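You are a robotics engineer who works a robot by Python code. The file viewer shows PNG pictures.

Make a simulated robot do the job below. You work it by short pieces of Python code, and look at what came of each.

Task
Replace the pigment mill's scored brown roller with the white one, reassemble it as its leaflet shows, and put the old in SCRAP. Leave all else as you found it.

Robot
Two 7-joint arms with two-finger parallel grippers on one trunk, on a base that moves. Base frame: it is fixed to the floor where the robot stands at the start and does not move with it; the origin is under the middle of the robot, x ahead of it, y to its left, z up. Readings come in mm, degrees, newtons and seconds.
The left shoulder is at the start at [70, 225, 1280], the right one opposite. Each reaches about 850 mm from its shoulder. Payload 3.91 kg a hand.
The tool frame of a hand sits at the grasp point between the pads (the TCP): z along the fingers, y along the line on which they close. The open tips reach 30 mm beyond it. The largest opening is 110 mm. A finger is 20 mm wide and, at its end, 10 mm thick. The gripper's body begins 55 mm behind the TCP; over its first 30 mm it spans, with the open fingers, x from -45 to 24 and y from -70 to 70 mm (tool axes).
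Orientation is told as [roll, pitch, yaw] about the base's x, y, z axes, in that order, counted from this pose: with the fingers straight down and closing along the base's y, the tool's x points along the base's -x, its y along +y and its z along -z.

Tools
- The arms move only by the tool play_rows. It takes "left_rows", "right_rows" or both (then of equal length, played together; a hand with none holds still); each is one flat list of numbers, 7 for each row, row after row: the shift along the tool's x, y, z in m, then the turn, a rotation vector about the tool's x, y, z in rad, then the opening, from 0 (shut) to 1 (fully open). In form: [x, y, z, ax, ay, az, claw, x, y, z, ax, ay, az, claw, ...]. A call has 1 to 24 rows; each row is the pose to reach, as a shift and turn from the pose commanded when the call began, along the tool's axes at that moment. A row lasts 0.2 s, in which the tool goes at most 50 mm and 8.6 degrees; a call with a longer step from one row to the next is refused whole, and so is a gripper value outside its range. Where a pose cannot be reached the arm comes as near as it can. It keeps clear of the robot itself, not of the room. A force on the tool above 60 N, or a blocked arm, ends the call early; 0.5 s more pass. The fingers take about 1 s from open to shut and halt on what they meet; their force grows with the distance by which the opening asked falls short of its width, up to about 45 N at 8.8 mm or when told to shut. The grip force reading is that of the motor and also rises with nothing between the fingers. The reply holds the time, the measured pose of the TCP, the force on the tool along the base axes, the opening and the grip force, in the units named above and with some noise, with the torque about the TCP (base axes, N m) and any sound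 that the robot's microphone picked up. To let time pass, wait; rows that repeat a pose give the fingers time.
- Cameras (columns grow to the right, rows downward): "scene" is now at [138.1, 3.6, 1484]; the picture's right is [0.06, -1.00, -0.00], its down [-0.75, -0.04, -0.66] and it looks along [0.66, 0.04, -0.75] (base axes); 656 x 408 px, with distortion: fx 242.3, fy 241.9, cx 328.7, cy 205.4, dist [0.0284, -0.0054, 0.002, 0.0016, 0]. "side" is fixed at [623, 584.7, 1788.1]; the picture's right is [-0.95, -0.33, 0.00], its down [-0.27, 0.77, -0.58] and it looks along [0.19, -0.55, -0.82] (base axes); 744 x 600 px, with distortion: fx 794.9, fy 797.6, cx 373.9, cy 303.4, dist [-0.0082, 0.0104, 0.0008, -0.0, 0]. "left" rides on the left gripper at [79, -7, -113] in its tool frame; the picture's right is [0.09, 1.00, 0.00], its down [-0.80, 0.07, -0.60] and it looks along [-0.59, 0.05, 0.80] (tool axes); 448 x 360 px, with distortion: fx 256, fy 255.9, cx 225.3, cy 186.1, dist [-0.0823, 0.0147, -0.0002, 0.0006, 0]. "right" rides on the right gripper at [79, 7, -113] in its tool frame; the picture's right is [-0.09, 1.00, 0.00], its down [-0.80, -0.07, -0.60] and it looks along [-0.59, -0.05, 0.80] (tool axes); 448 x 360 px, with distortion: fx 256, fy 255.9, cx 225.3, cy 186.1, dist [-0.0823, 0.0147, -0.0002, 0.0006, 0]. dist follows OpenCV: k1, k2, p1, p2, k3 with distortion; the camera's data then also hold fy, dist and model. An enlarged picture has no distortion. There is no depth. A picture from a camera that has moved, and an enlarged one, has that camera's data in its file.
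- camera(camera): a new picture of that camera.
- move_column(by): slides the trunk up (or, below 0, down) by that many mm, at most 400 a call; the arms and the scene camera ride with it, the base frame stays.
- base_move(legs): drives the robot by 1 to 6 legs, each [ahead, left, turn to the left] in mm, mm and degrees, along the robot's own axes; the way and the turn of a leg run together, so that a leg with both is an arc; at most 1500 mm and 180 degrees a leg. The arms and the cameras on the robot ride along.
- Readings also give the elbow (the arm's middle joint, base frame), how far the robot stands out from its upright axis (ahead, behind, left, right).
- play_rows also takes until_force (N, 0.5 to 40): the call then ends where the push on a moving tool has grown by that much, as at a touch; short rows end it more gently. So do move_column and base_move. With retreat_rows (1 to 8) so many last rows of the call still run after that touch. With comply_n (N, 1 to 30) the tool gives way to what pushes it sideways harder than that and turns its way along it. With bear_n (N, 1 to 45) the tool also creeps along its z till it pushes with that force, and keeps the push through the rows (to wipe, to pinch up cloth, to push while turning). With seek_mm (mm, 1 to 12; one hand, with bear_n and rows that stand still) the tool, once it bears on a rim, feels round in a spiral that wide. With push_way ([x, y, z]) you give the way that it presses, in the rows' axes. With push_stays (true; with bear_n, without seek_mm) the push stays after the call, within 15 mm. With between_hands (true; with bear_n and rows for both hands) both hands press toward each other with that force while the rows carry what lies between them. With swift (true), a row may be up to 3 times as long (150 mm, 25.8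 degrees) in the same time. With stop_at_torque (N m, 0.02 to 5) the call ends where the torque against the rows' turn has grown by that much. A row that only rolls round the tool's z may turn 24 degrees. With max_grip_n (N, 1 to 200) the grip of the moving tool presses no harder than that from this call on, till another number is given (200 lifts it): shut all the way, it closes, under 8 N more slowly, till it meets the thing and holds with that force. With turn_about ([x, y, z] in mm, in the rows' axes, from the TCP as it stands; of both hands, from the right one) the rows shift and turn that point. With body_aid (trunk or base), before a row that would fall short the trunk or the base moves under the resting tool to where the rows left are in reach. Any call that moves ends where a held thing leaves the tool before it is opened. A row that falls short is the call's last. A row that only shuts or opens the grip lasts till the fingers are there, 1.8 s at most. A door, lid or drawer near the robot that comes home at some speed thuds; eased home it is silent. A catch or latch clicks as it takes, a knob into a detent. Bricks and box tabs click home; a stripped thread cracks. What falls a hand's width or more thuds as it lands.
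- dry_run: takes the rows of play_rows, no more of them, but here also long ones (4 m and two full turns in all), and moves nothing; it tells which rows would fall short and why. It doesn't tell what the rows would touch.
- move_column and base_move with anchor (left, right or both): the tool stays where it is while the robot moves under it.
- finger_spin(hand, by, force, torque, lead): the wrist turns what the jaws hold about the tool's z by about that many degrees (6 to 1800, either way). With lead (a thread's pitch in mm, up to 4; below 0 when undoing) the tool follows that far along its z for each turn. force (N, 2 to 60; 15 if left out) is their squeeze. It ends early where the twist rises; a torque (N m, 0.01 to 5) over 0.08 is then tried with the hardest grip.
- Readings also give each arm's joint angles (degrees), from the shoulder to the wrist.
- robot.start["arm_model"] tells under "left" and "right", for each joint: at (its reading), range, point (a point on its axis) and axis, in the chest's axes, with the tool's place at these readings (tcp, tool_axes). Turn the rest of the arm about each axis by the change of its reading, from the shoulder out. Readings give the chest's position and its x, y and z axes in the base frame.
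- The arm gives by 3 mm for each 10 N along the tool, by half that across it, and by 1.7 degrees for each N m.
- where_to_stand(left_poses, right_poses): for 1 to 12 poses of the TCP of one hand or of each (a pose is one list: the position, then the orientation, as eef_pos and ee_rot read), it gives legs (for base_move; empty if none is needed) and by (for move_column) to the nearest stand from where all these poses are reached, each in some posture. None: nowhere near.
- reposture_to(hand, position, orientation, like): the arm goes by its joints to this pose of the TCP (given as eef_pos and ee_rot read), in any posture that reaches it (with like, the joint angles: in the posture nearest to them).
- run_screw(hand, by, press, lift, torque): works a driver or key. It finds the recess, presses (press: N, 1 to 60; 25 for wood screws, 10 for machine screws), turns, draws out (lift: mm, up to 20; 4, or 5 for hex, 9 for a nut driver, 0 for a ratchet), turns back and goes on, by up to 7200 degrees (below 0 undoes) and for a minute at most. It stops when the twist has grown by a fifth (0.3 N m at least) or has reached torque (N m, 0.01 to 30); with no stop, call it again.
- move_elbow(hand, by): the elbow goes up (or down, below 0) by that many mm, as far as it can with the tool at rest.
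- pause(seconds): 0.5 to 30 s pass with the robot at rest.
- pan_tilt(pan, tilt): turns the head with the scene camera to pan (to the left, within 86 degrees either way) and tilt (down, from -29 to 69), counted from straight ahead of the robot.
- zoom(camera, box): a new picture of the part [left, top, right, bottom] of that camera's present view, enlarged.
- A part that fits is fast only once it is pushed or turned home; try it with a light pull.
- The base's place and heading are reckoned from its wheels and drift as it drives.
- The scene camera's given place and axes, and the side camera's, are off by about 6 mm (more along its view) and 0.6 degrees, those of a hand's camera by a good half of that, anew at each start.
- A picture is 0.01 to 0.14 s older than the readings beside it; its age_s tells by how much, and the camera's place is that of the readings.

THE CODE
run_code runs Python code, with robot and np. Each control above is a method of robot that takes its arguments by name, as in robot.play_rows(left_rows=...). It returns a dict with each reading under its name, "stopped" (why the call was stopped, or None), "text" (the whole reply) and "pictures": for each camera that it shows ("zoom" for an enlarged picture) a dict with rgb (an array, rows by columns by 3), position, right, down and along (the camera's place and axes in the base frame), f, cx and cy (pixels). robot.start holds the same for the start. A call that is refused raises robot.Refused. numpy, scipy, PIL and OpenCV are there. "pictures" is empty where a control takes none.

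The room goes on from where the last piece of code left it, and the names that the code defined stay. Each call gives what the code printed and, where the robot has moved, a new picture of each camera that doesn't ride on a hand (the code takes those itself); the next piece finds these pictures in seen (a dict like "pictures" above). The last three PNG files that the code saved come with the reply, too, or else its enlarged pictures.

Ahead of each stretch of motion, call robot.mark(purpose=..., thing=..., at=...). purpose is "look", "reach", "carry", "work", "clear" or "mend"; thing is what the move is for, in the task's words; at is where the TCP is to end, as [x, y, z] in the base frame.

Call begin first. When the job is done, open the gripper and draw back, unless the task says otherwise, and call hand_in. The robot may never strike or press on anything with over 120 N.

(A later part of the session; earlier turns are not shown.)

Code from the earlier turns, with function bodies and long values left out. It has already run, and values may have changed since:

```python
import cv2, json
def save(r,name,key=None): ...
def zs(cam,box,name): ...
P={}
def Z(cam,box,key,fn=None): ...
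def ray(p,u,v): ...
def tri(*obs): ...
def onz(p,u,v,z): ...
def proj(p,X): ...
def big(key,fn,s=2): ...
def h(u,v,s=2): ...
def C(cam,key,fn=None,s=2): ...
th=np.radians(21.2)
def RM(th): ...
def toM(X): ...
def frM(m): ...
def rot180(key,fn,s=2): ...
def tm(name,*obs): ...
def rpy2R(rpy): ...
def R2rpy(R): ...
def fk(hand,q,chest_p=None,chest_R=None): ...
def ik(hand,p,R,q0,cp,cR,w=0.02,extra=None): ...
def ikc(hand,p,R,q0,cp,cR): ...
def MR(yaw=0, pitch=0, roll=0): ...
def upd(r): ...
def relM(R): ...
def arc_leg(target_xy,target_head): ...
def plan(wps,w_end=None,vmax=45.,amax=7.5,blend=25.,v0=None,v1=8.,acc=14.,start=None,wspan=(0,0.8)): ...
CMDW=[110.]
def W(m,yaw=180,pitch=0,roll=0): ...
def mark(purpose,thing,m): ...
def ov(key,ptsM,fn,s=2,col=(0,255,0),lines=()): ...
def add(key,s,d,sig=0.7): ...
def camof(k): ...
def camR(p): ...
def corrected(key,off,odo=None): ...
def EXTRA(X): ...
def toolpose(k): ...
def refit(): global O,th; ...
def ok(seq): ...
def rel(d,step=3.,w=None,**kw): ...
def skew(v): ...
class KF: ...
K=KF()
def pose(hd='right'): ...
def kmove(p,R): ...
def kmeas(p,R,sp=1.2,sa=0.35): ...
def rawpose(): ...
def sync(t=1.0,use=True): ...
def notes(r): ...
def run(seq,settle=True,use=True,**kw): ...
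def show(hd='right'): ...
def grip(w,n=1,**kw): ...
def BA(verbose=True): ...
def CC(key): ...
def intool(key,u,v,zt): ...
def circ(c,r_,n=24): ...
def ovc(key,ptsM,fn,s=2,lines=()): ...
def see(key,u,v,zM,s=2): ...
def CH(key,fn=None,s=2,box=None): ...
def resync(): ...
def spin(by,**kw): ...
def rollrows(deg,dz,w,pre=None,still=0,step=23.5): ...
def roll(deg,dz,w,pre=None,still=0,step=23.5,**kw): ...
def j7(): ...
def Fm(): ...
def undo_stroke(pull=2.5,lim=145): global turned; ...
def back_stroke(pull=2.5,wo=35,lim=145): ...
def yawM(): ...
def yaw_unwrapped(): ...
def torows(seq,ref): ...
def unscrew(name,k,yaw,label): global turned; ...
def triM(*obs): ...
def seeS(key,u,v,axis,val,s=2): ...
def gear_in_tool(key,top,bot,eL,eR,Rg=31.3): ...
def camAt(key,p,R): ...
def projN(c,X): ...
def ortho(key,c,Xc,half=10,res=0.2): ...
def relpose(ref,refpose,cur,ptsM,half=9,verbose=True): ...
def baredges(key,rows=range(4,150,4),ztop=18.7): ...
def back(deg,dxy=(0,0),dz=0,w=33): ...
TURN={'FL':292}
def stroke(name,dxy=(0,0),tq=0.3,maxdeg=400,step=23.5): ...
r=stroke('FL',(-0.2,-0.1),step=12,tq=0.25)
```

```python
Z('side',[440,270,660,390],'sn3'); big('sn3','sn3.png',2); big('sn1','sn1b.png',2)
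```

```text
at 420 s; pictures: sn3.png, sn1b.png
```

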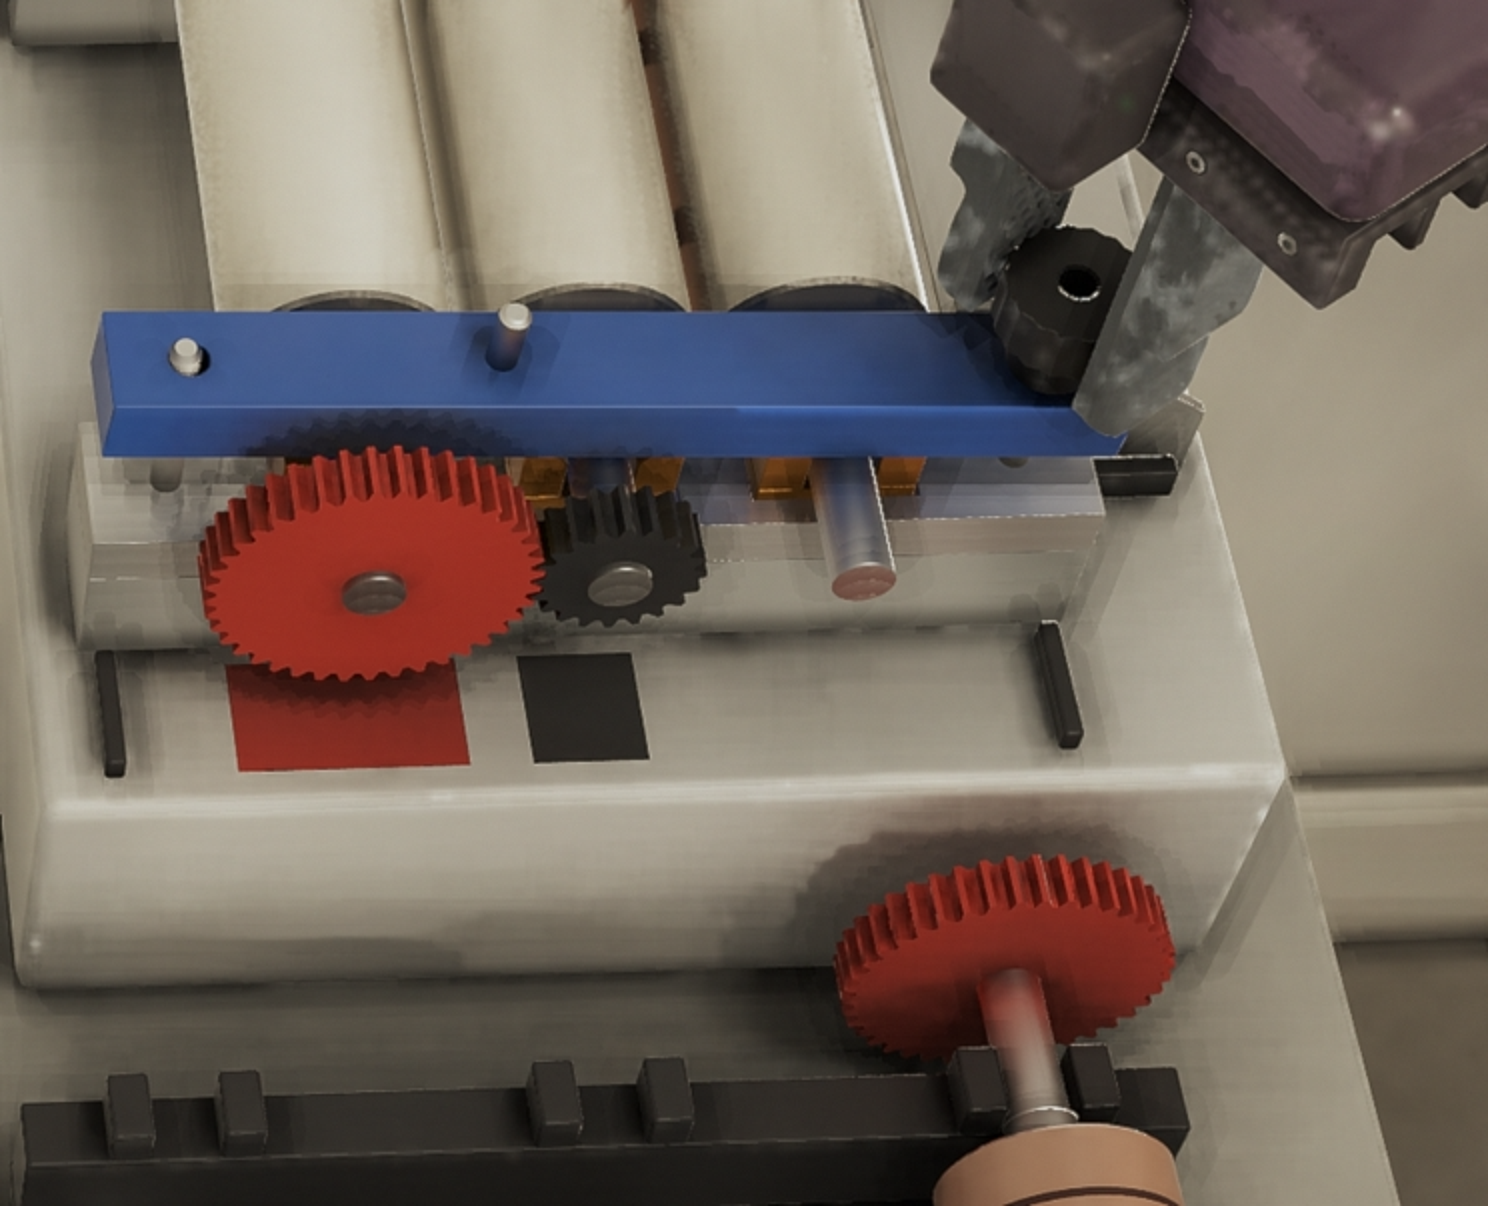

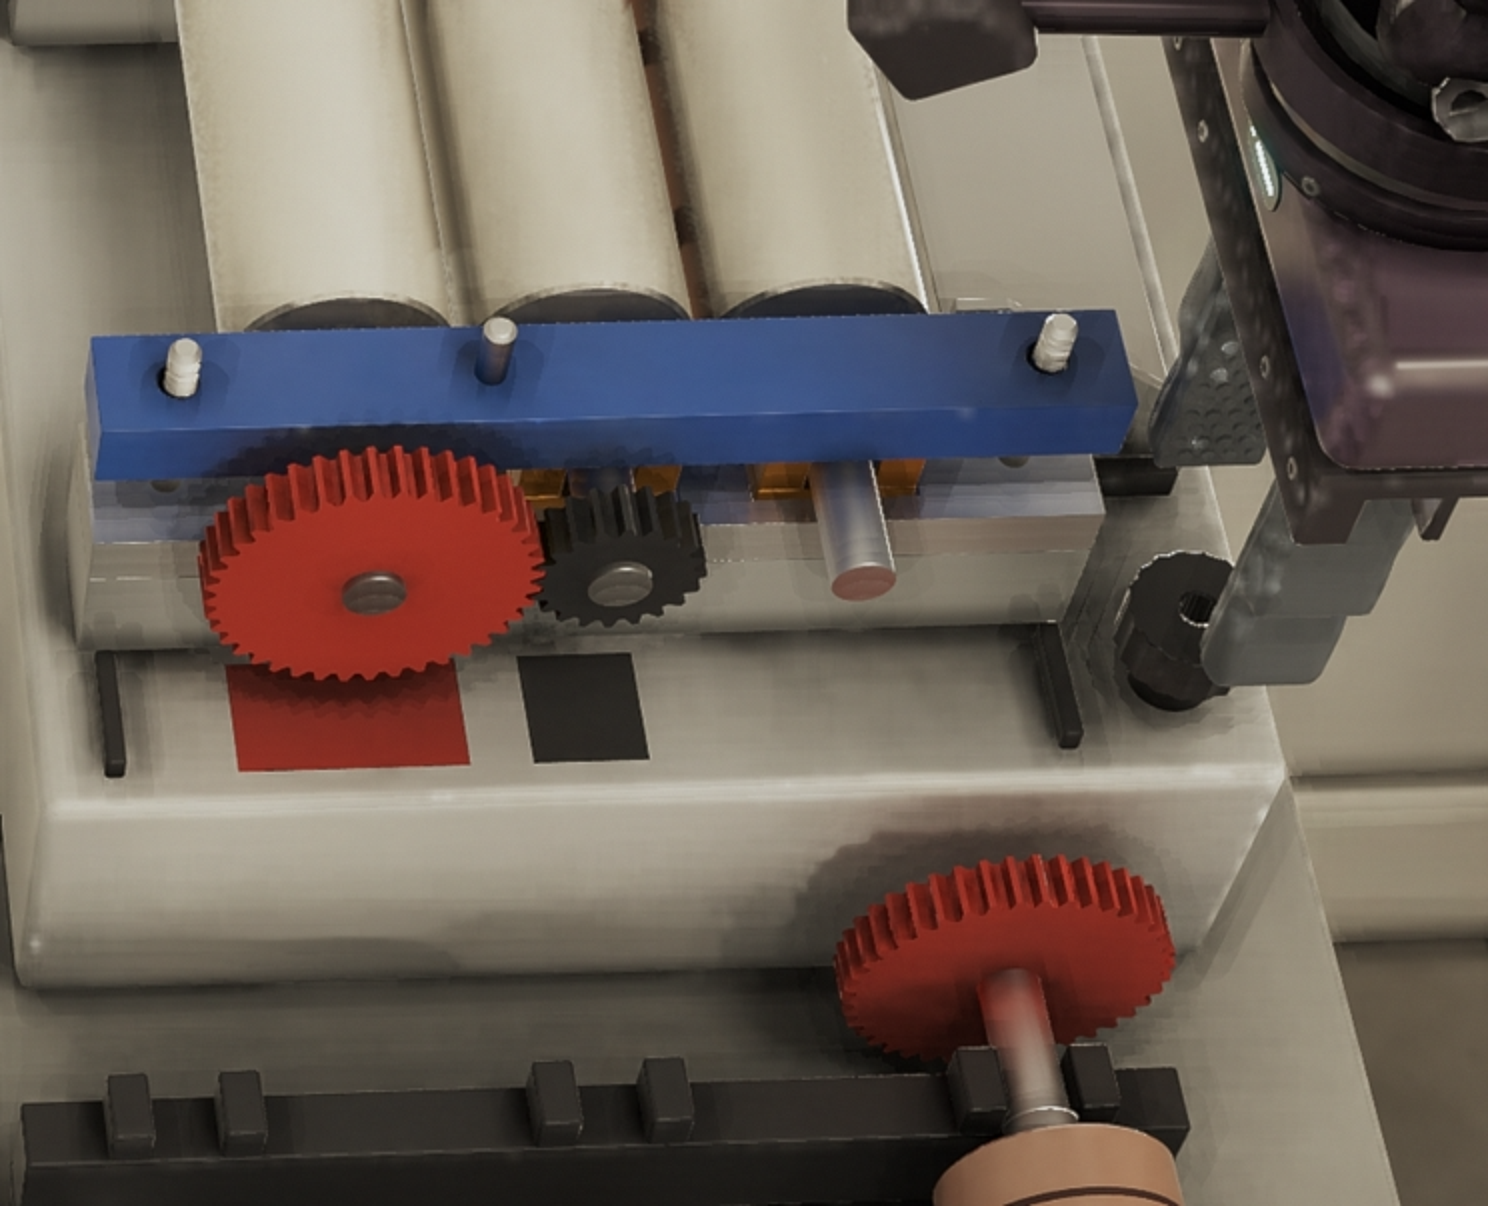

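```python
mark('mend','front left thumb nut',[-80.5,74,1023.6])
r=roll(264,0.75,0,still=1); TURN['FL']-=264
sync(0.5,use=False); show()
Z('side',[440,270,660,390],'sn4'); big('sn4','sn4.png',2)
def shiftpx(a,b,box):
    A=cv2.cvtColor(P[a]['rgb'],cv2.COLOR_RGB2LAB).astype(np.float32); B=cv2.cvtColor(P[b]['rgb'],cv2.COLOR_RGB2LAB).astype(np.float32)
    x0,y0,x1,y1=box; m=16
    T=cv2.resize(A[y0:y1,x0:x1],None,fx=5,fy=5,interpolation=cv2.INTER_CUBIC); I=cv2.resize(B[y0-m:y1+m,x0-m:x1+m],None,fx=5,fy=5,interpolation=cv2.INTER_CUBIC)
    sc=cv2.matchTemplate(I,T,cv2.TM_CCOEFF_NORMED); _,mx,_,(i,j)=cv2.minMaxLoc(sc); return round(i/5-m,1),round(j/5-m,1),round(mx,2)
for k in ('sn3','sn4'): print(k,shiftpx('sn1',k,(36,158,74,186)),shiftpx('sn1',k,(235,150,265,195)))
```

```text
t 423.1 cmd [ -80.5   74.  1023.6] [  0.    0.  -62.6] raw [ -81.1   75.3 1025.7] [ -0.1  -0.1 -62.4] cam [ -79.7   73.5 1025.1] 
   F [-0.2  0.5  3. ] Tq [0.03, -0.02, -0.02] w 24.6 g 45.0 q [  22.  129.  -48.  134.  -52.   13. -143.] elb [-247.  -97. 1457.]
sn3 (4.8, -12.2, 0.97) (7.4, -7.0, 0.92)
sn4 (0.2, -0.4, 1.0) (0.4, -0.4, 0.99)
at 423 s; pictures: scene, side, sn4.png
```

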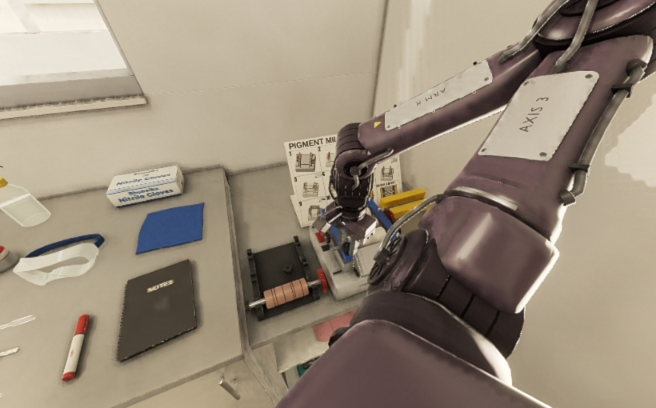

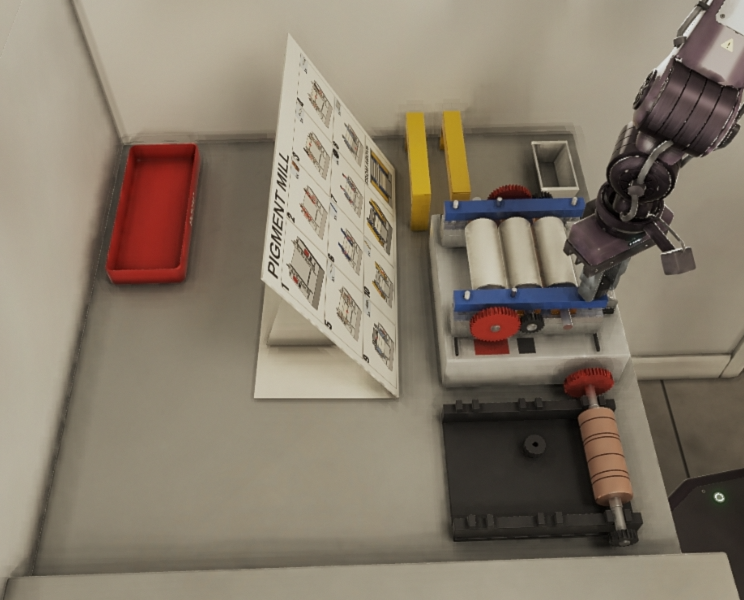

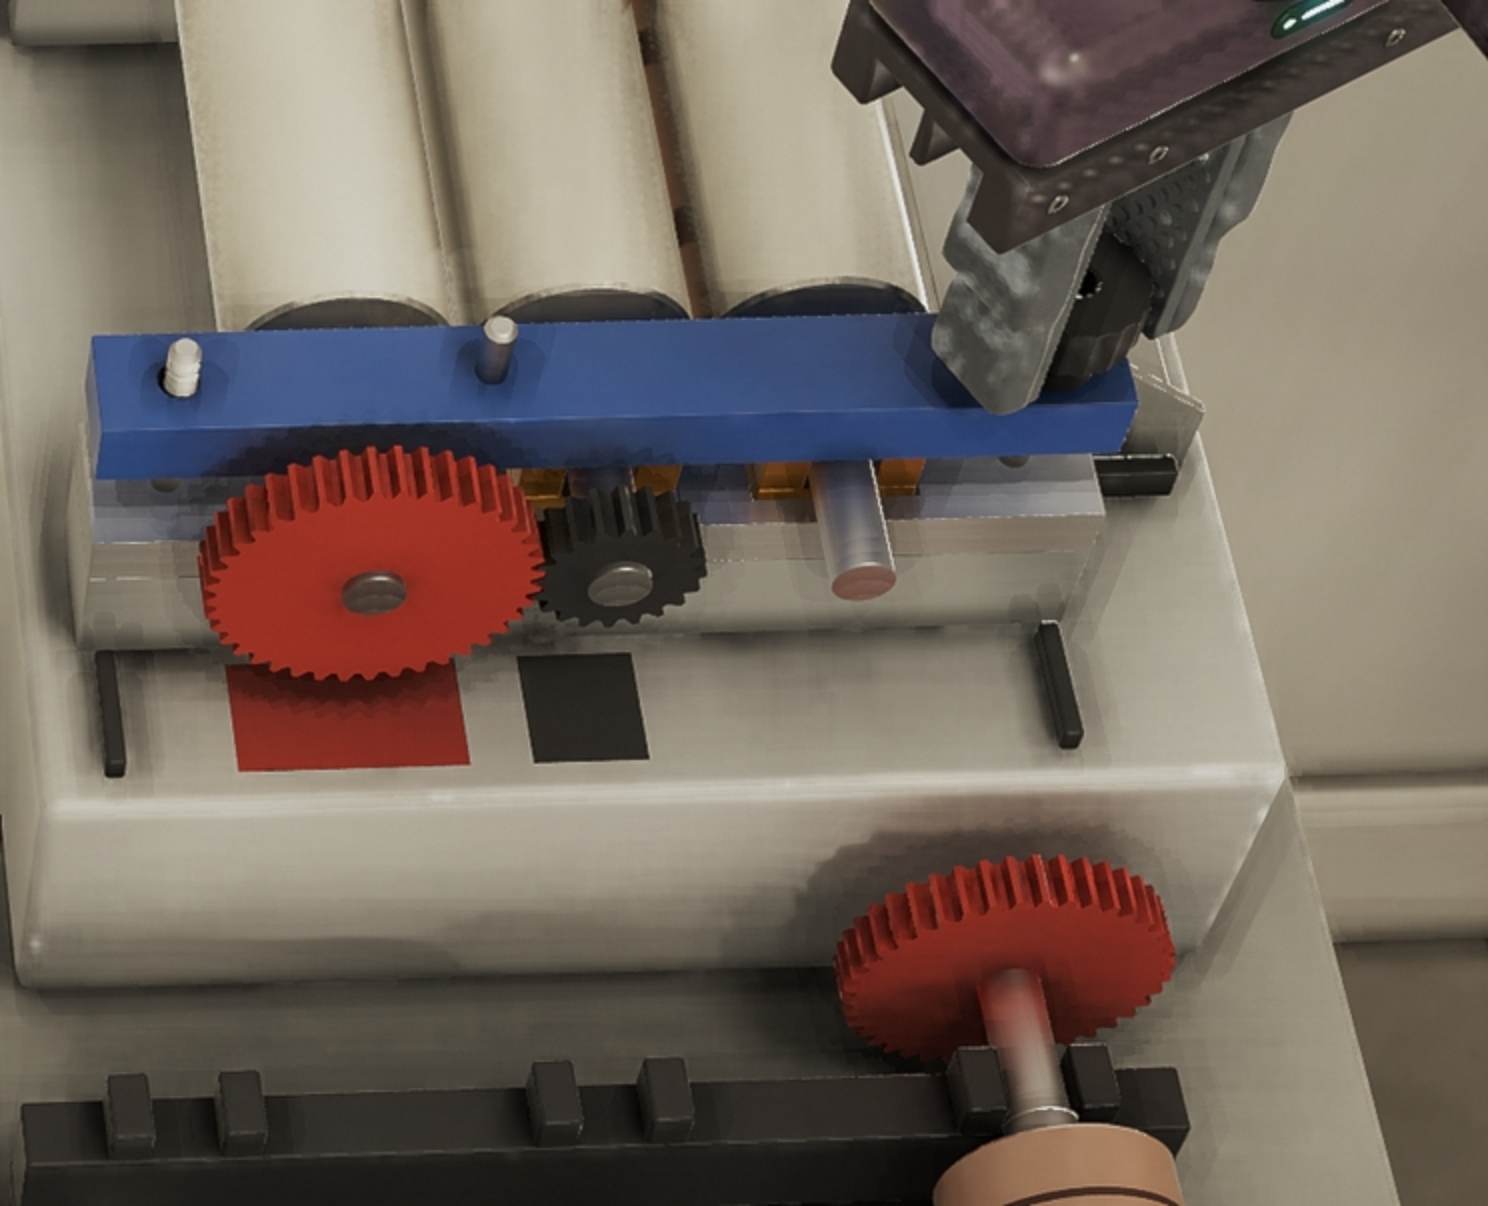

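```python
Z('side',[500,415,575,475],'sn5'); big('sn5','sn5.png',1)
print(see('n0',76,69,876.4))
mark('clear','front left thumb nut',[-80.5,74,1060])
grip(38)
seq=plan([W([-80.5,74,1062],297.4),W([-20,205,1062],215),W([0.5,225.1,1010],200),W([0.5,225.1,930],200)],vmax=45,amax=8.2,blend=[20,35,20])
print(len(seq))
if ok(seq):
    mark('reach','back left thumb nut',[0.5,225.1,895.4])
    run(seq); show(); CH('n8z','n8z.png',2,box=[165,85,285,181]); CH('n8','n8.png',2)
```

```text
[ -0.4 226.4 876.4]
meanF [-0.3  0.2  1. ]
18
t 428.1 cmd [  0.3 224.9 930.3] [   0.    0. -160.] raw [ -1.6 225.6 931.4] [   0.1    0.  -159.9] cam [  0.6 223.6 930.3] 
   F [ 0.3 -0.7 -0.5] Tq [0.02, 0.02, 0.0] w 37.5 g 0.0 q [-50. 123.  16. 110. -48.   8. -29.] elb [ -92.   25. 1386.]
at 428 s; pictures: scene, side, sn5.png, n8z.png, n8.png
```

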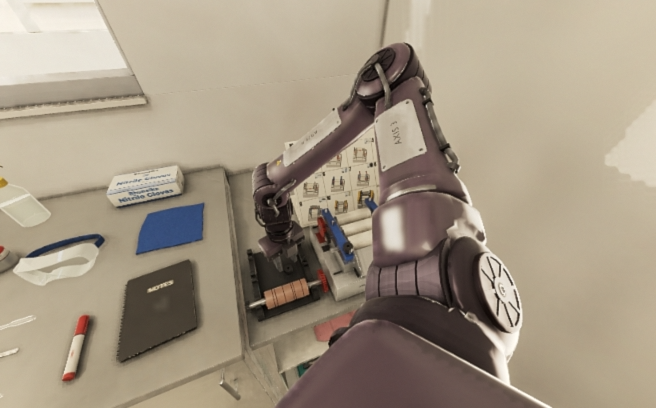

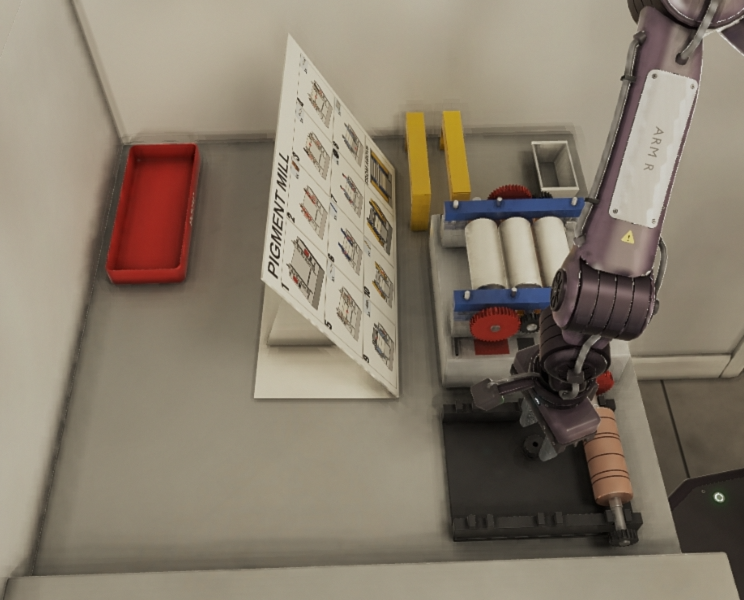

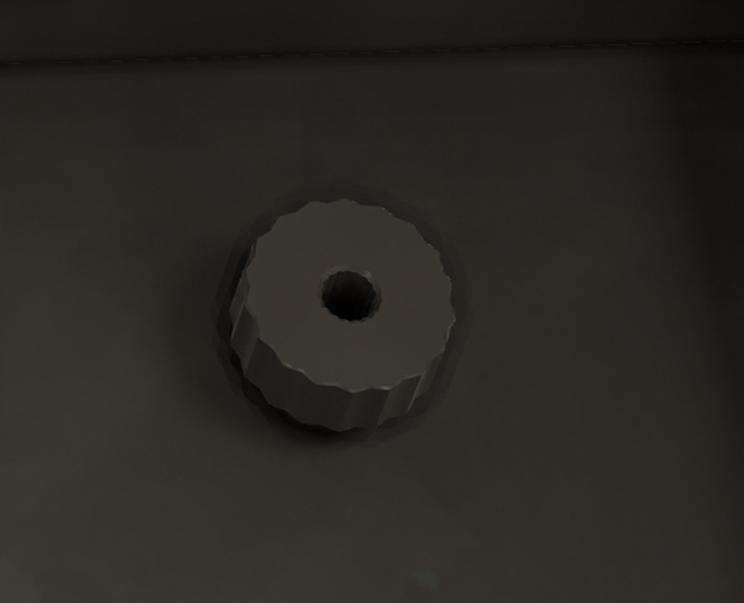

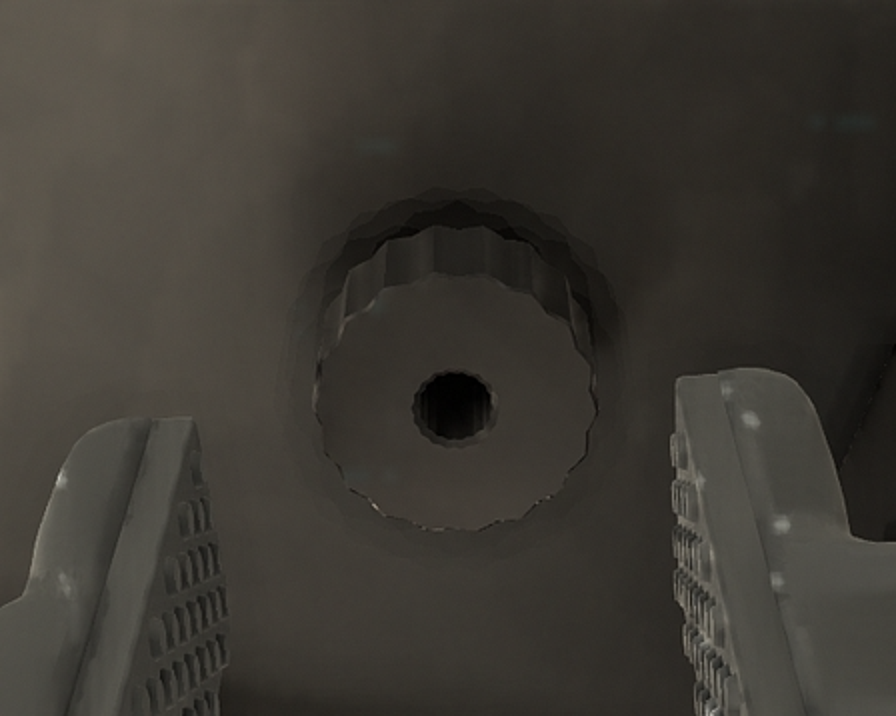

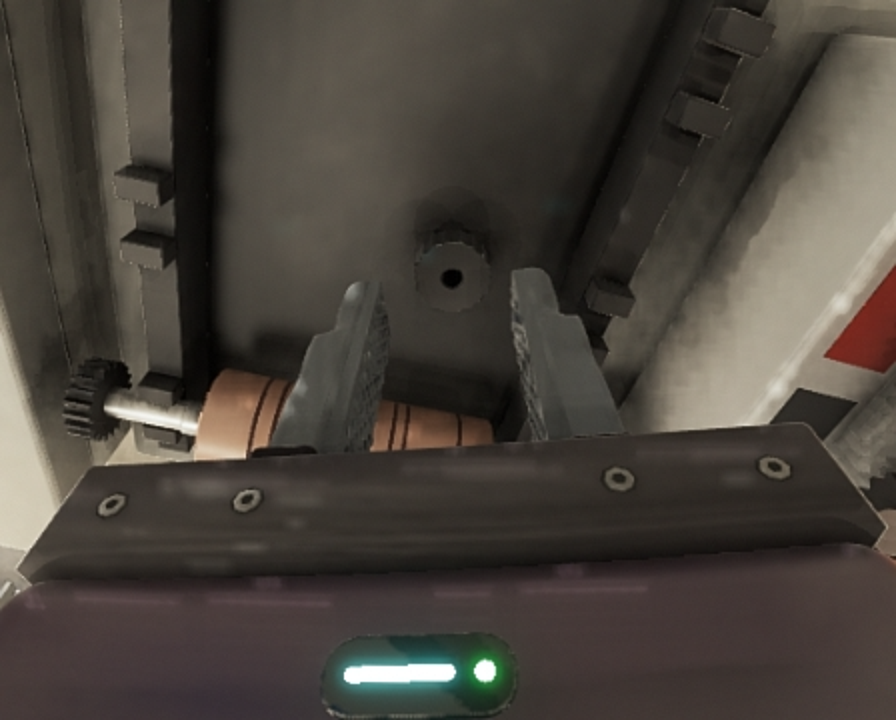

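```python
ref=see('n1z',447,394,937.5); print('ref',ref)
n=see('n8z',455,408,876.4); print(n)
seq=plan([W([n[0],n[1],915],200),W([n[0],n[1],895.4],200)],vmax=14,v1=5,blend=5)
r=run(seq,until_force=6); print(r['stopped'])
if not r['stopped']:
    grip(0); show(); CH('n9z','n9z.png',2,box=[165,85,285,181])
```

```text
ref [-114.6  101.9  937.5]
[ -1.1 223.8 876.4]
None
meanF [ 0.  -0.   0.2]
t 430.6 cmd [ -0.7 223.8 895.8] [   0.    0. -160.] raw [ -0.6 224.2 895.9] [   0.1   -0.1 -160. ] cam [  0.  223.2 896.2] 
   F [0.3 0.9 0.1] Tq [0.0, 0.01, -0.01] w 24.6 g 45.7 q [-57. 125.  18. 107. -43.   6. -29.] elb [ -81.   38. 1370.]
at 431 s; pictures: scene, side, n9z.png
```

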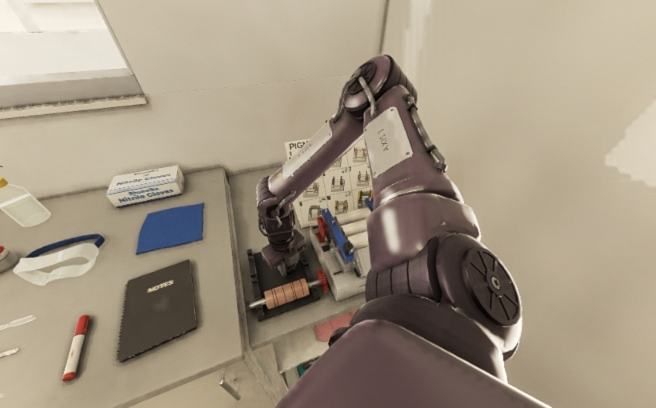

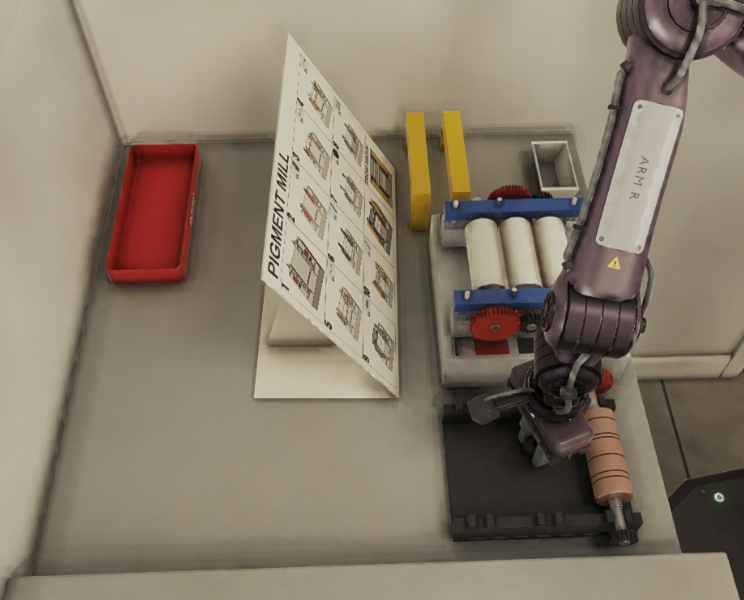

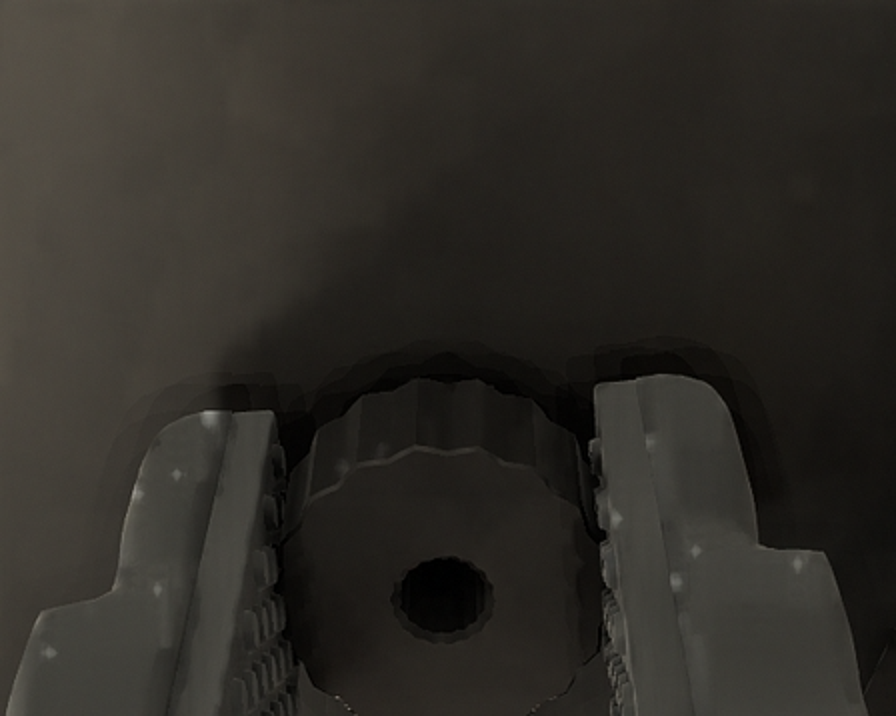

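```python
seq=plan([W([-0.7,223.8,960],200),W([20,185,1070],232),W([79.4,74.3,1072],283)],vmax=45,amax=8.2,blend=[25,35])
print(len(seq))
if ok(seq):
    mark('carry','back left thumb nut',[79.4,74.3,1031])
    run(seq); show()
    CH('n10z','n10z.png',2,box=[165,85,285,181])
```

```text
15
t 434.1 cmd [  79.7   74.1 1072. ] [ -0.   0. -77.] raw [  80.7   75.2 1073.1] [ -0.2   0.  -77. ] cam [  80.6   72.5 1071.8] 
   F [-0.4  0.4 -0.4] Tq [-0.02, 0.04, -0.02] w 24.6 g 44.9 q [  -7.  127.  -21.  100.  -54.   31. -138.] elb [-172.  -37. 1461.]
at 434 s; pictures: scene, side, n10z.png
```

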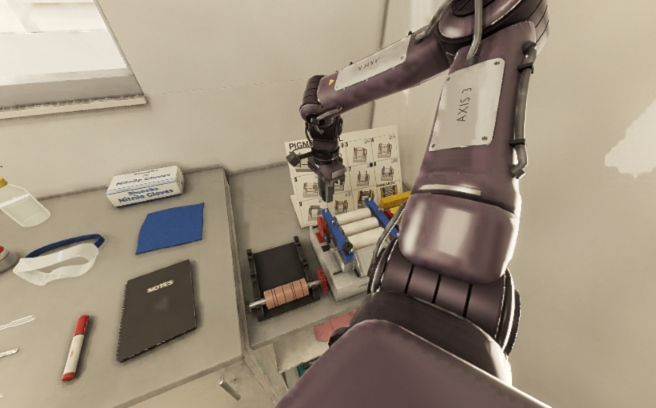

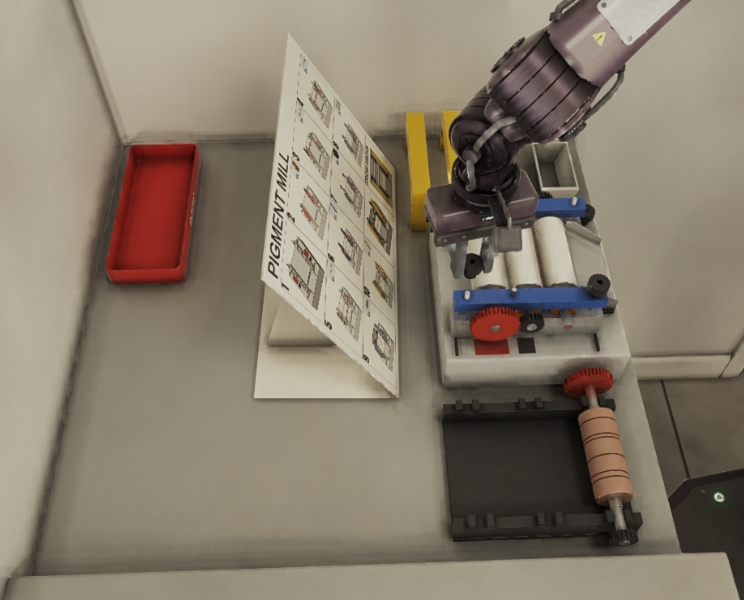

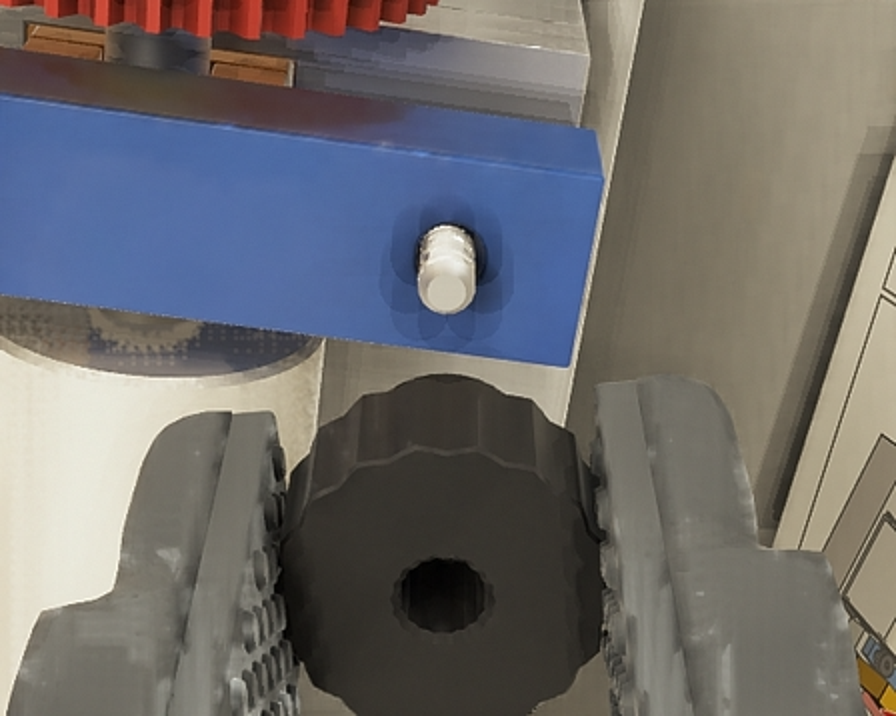

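```python
def onstud(key,stud,hole,bias=(0.4,-0.2)):
    p=toM(pose()[0]); y=yawM()
    st=see(key,*stud,994.5); nh=see(key,*hole,p[2]-19); d=(st-nh)[:2]+np.array(bias)
    print('stud',st,'hole',nh,'move',d)
    seq=plan([W([p[0]+d[0],p[1]+d[1],1040],y)],vmax=16,v1=5); run(seq,settle=False)
    r=rel([0,0,-13],step=1.5,until_force=3,use=False); show(); return r
r=onstud('n10z',(446,291),(442,599))
CH('n11z','n11z.png',2,box=[165,85,285,181])
```

```text
stud [ 79.3  74.3 994.5] hole [  79.6   73.  1053. ] move [0.2 1. ]
NOTE ["stopped in row 5 (right hand): the force on the tool changed by as much as was asked; the commanded pose now lies on the row's line, as far along as the tool got"]
t 436.5 cmd [  79.8   75.2 1035.5] [  0.   0. -77.] raw [  79.7   74.7 1035.5] [ -0.2   0.  -77.1] cam [  81.6   74.5 1035.6] 
   F [ 0.6 -0.1 -0.2] Tq [0.01, -0.03, 0.0] w 24.6 g 44.7 q [ -12.  124.  -20.  100.  -51.   27. -136.] elb [-159.  -38. 1445.]
at 437 s; pictures: scene, side, n11z.png
```

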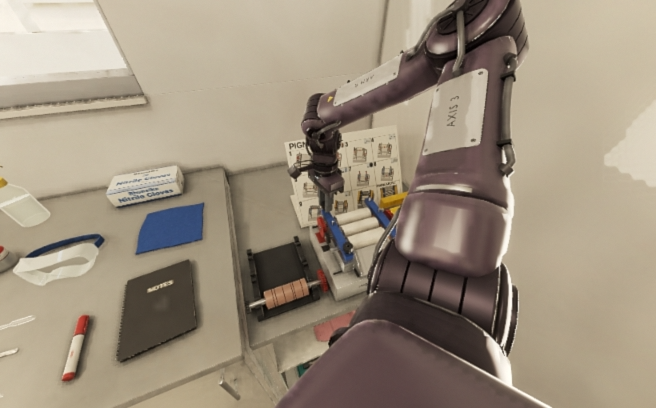

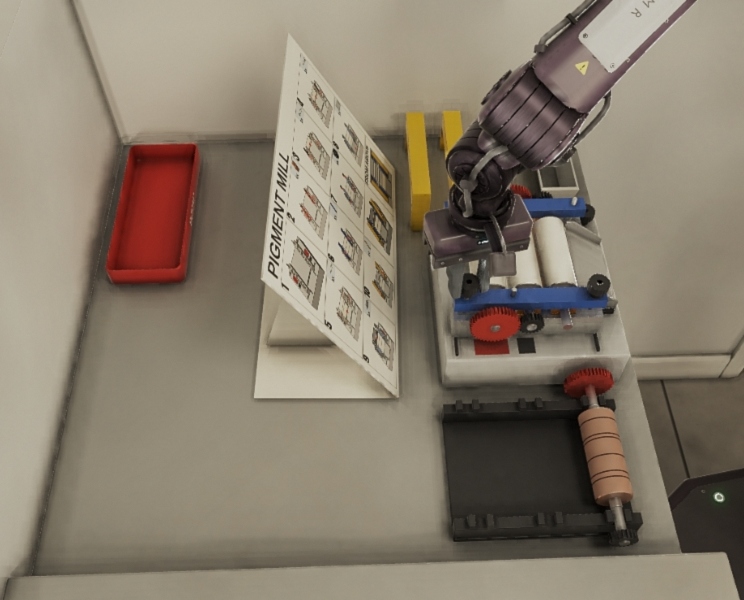

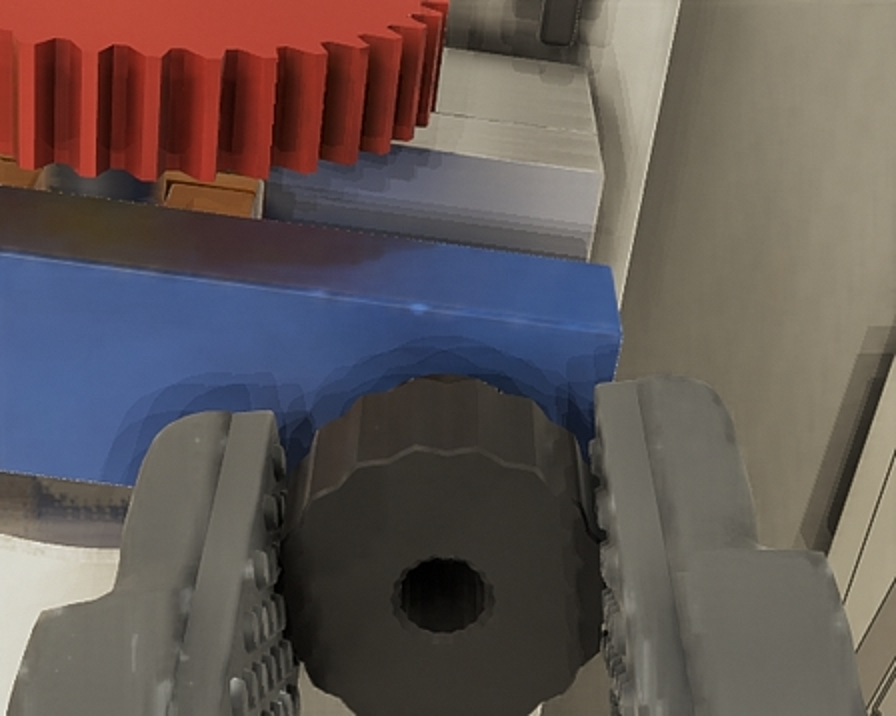

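```python
c0=see('n10z',602,180,986.3); c1=see('n11z',620,332,986.3); st=see('n10z',446,291,994.5); sb=see('n10z',450,256,986.3)
nh=see('n11z',442,599,toM(pose()[0])[2]-19)
print(c0,c1,st,sb,nh,'stud now',st+c1-c0)
Z('side',[445,260,505,310],'sn6'); big('sn6','sn6.png',1)
```

```text
[ 94.3  85.2 986.3] [ 94.   85.3 986.3] [ 79.3  74.3 994.5] [ 79.6  74.9 986.3] [  79.8   74.1 1016.5] stud now [ 79.1  74.4 994.5]
at 437 s; pictures: sn6.png
```

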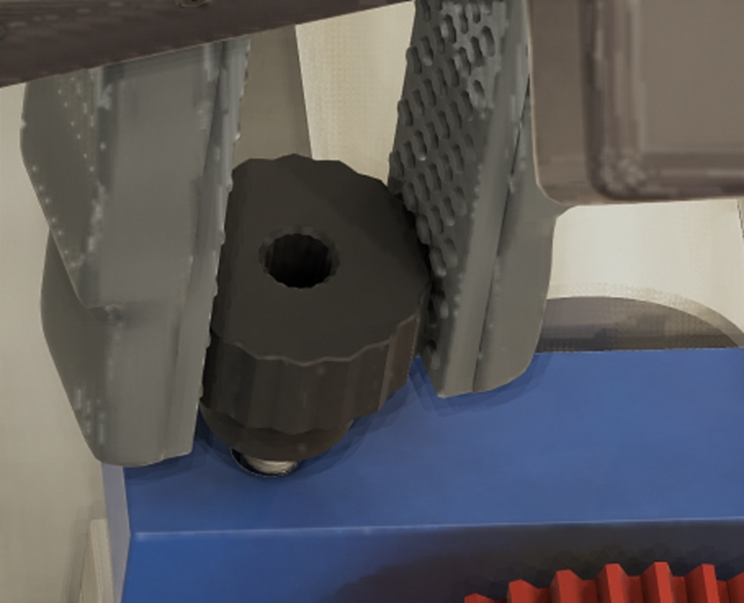

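```python
print(seeS('sn4',184,350,2,994.5,2), seeS('sn6',299,258,2,1016.5,1), seeS('sn6',299,258,2,1016.0,1))
Z('side',[570,260,630,310],'sn7'); big('sn7','sn7.png',1)
print(seeS('sn1',529,164,2,994.5,1))
```

```text
[ 80.3  75.3 994.5] [  80.1   75.1 1016.5] [  80.    74.7 1016. ]
[-79.6  76.2 994.5]
at 437 s; pictures: sn7.png
```

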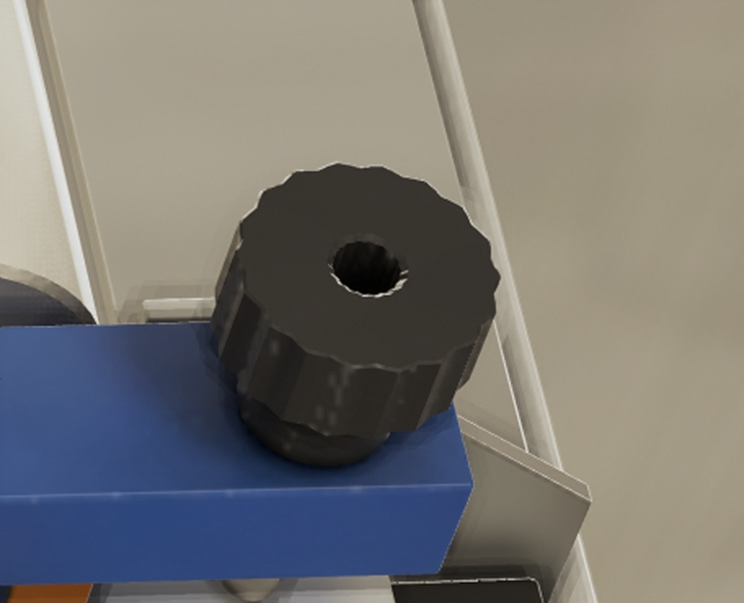

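```python
def seek(n=6,mm=2.5):
    p0,R0_=pose()
    r=upd(robot.play_rows(right_rows=[0,0,0,0,0,0,0]*3,bear_n=n,seek_mm=mm)); notes(r)
    print([l for l in r['text'].split('\n') if not l.startswith(('left','right_','robot','stands','chest','head','trunk','right joints'))])
    pr,Rr=rawpose(); K.p[2]=pr[2]; K.C[:3,:3]+=np.eye(3)*1.0; sync(0.5); show(); return r
r=seek()
CH('n12z','n12z.png',2,box=[165,85,285,181]); Z('side',[445,260,505,310],'sn8'); big('sn8','sn8.png',1)
```

```text
NOTE ['the right tool went since the first touch: [0.1, -0.2, 0.0]', 'stopped in row 3 (right hand): it sank and bears again, or is held from two sides; the commanded pose is now the measured one']
['t: 441.8', 'the right tool went since the first touch: [0.1, -0.2, 0.0]', 'stopped in row 3 (right hand): it sank and bears again, or is held from two sides; the commanded pose is now the measured one']
t 441.8 cmd [  79.9   74.6 1029.8] [  0.    0.1 -77. ] raw [  78.7   74.8 1030.3] [  0.1   0.4 -77. ] cam [  80.9   73.9 1029.2] 
   F [-0.5  4.1  0.7] Tq [0.03, -0.03, 0.04] w 24.6 g 44.9 q [ -11.  123.  -21.  100.  -50.   27. -137.] elb [-159.  -41. 1437.]
at 442 s; pictures: scene, side, n12z.png, sn8.png
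```

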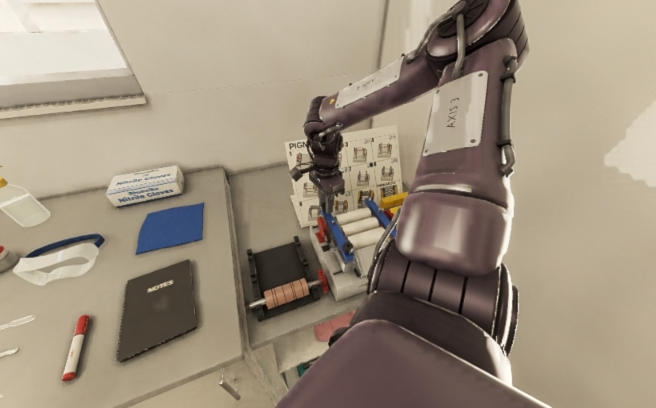

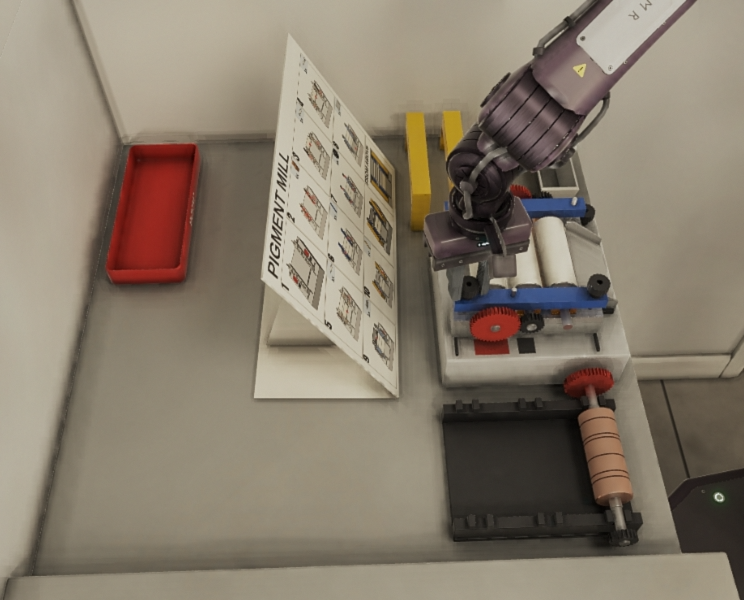

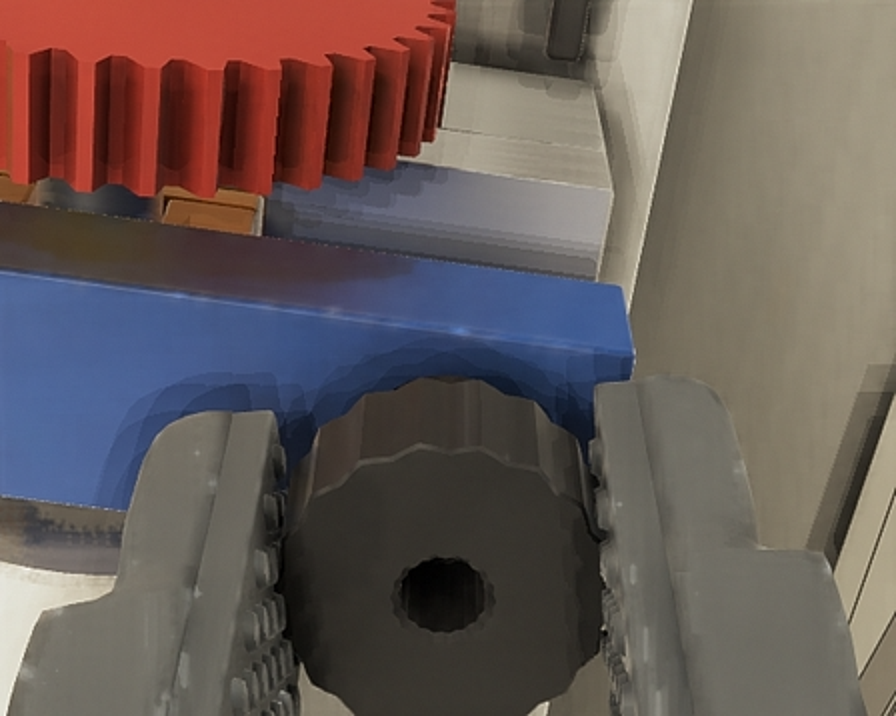

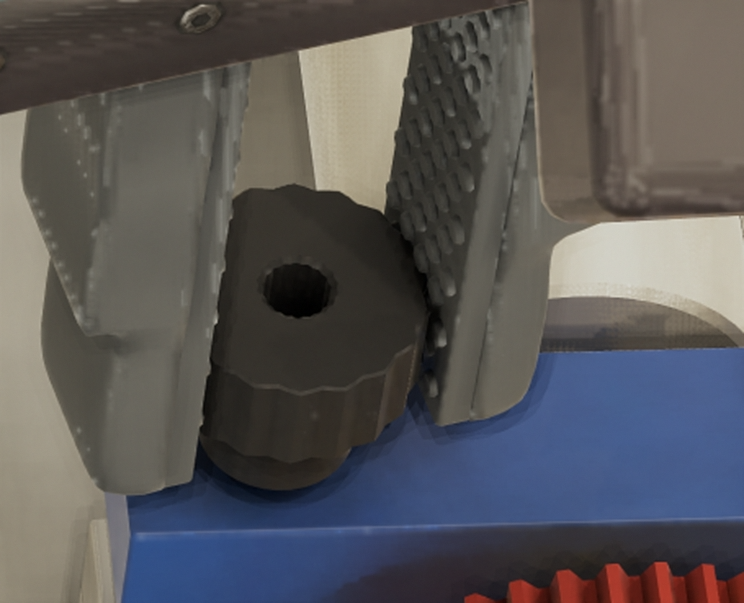

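```python
def first(name,dxy=(0,0)):
    p,R=pose(); d=R.T@(RM(th)@np.array([dxy[0],dxy[1],0.])); deg=148-j7()
    rows=[d[0]/1000,d[1]/1000,0.0008,0,0,0,0]; n=int(np.ceil(deg/23.5))
    for i in range(1,n+1): rows+=[d[0]/1000,d[1]/1000,(0.8+deg/360*i/n)/1000,0,0,np.radians(deg*i/n),0]
    rows+=rows[-7:]*2
    r=upd(robot.play_rows(right_rows=[float(x) for x in rows],stop_at_torque=0.3)); notes(r); CMDW[0]=0
    if r['stopped']: resync()
    else: kmove(p+R@np.array([d[0],d[1],0.8+deg/360]),R@RM(np.radians(deg)))
    TURN[name]=deg
    print(name,deg,r['stopped'],'F',Fm(),'Tz',r['right_torque'][2],'j7',j7()); return r
mark('work','back left thumb nut',[79.9,75,1025])
r=first('BL',(0,0.5))
for i in range(3):
    if r['stopped']: break
    r=stroke('BL')
show(); Z('side',[440,270,660,390],'sn9'); big('sn9','sn9.png',1)
```

```text
BL 285.0 None F [-2.4  2.5  2.8] Tz 0.05 j7 139.6
BL turned 276 tot 1.56 stop None F [-0.7  1.8  1.2] Tz 0.01 w 23.2 z 1026.9 j7 129.6
BL turned 276 tot 2.33 stop None F [-1.1  2.5 -0.3] Tz 0.03 w 23.1 z 1025.8 j7 129.8
BL turned 276 tot 3.09 stop None F [-3.7 -0.3 -0.4] Tz 0.07 w 23.1 z 1024.8 j7 130.0
t 467.1 cmd [  79.9   75.1 1025.9] [ 0.1 -0.   7.2] raw [  79.1   75.  1024.8] [ 0.3 -0.1  7. ] cam [  80.9   73.9 1029.2] 
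   F [-3.7 -0.3 -0.4] Tq [0.01, -0.04, 0.07] w 23.1 g 44.9 q [ -5. 108. -12.  96. -70.  16. 130.] elb [-158.  -80. 1374.]
at 467 s; pictures: scene, side, sn9.png
```

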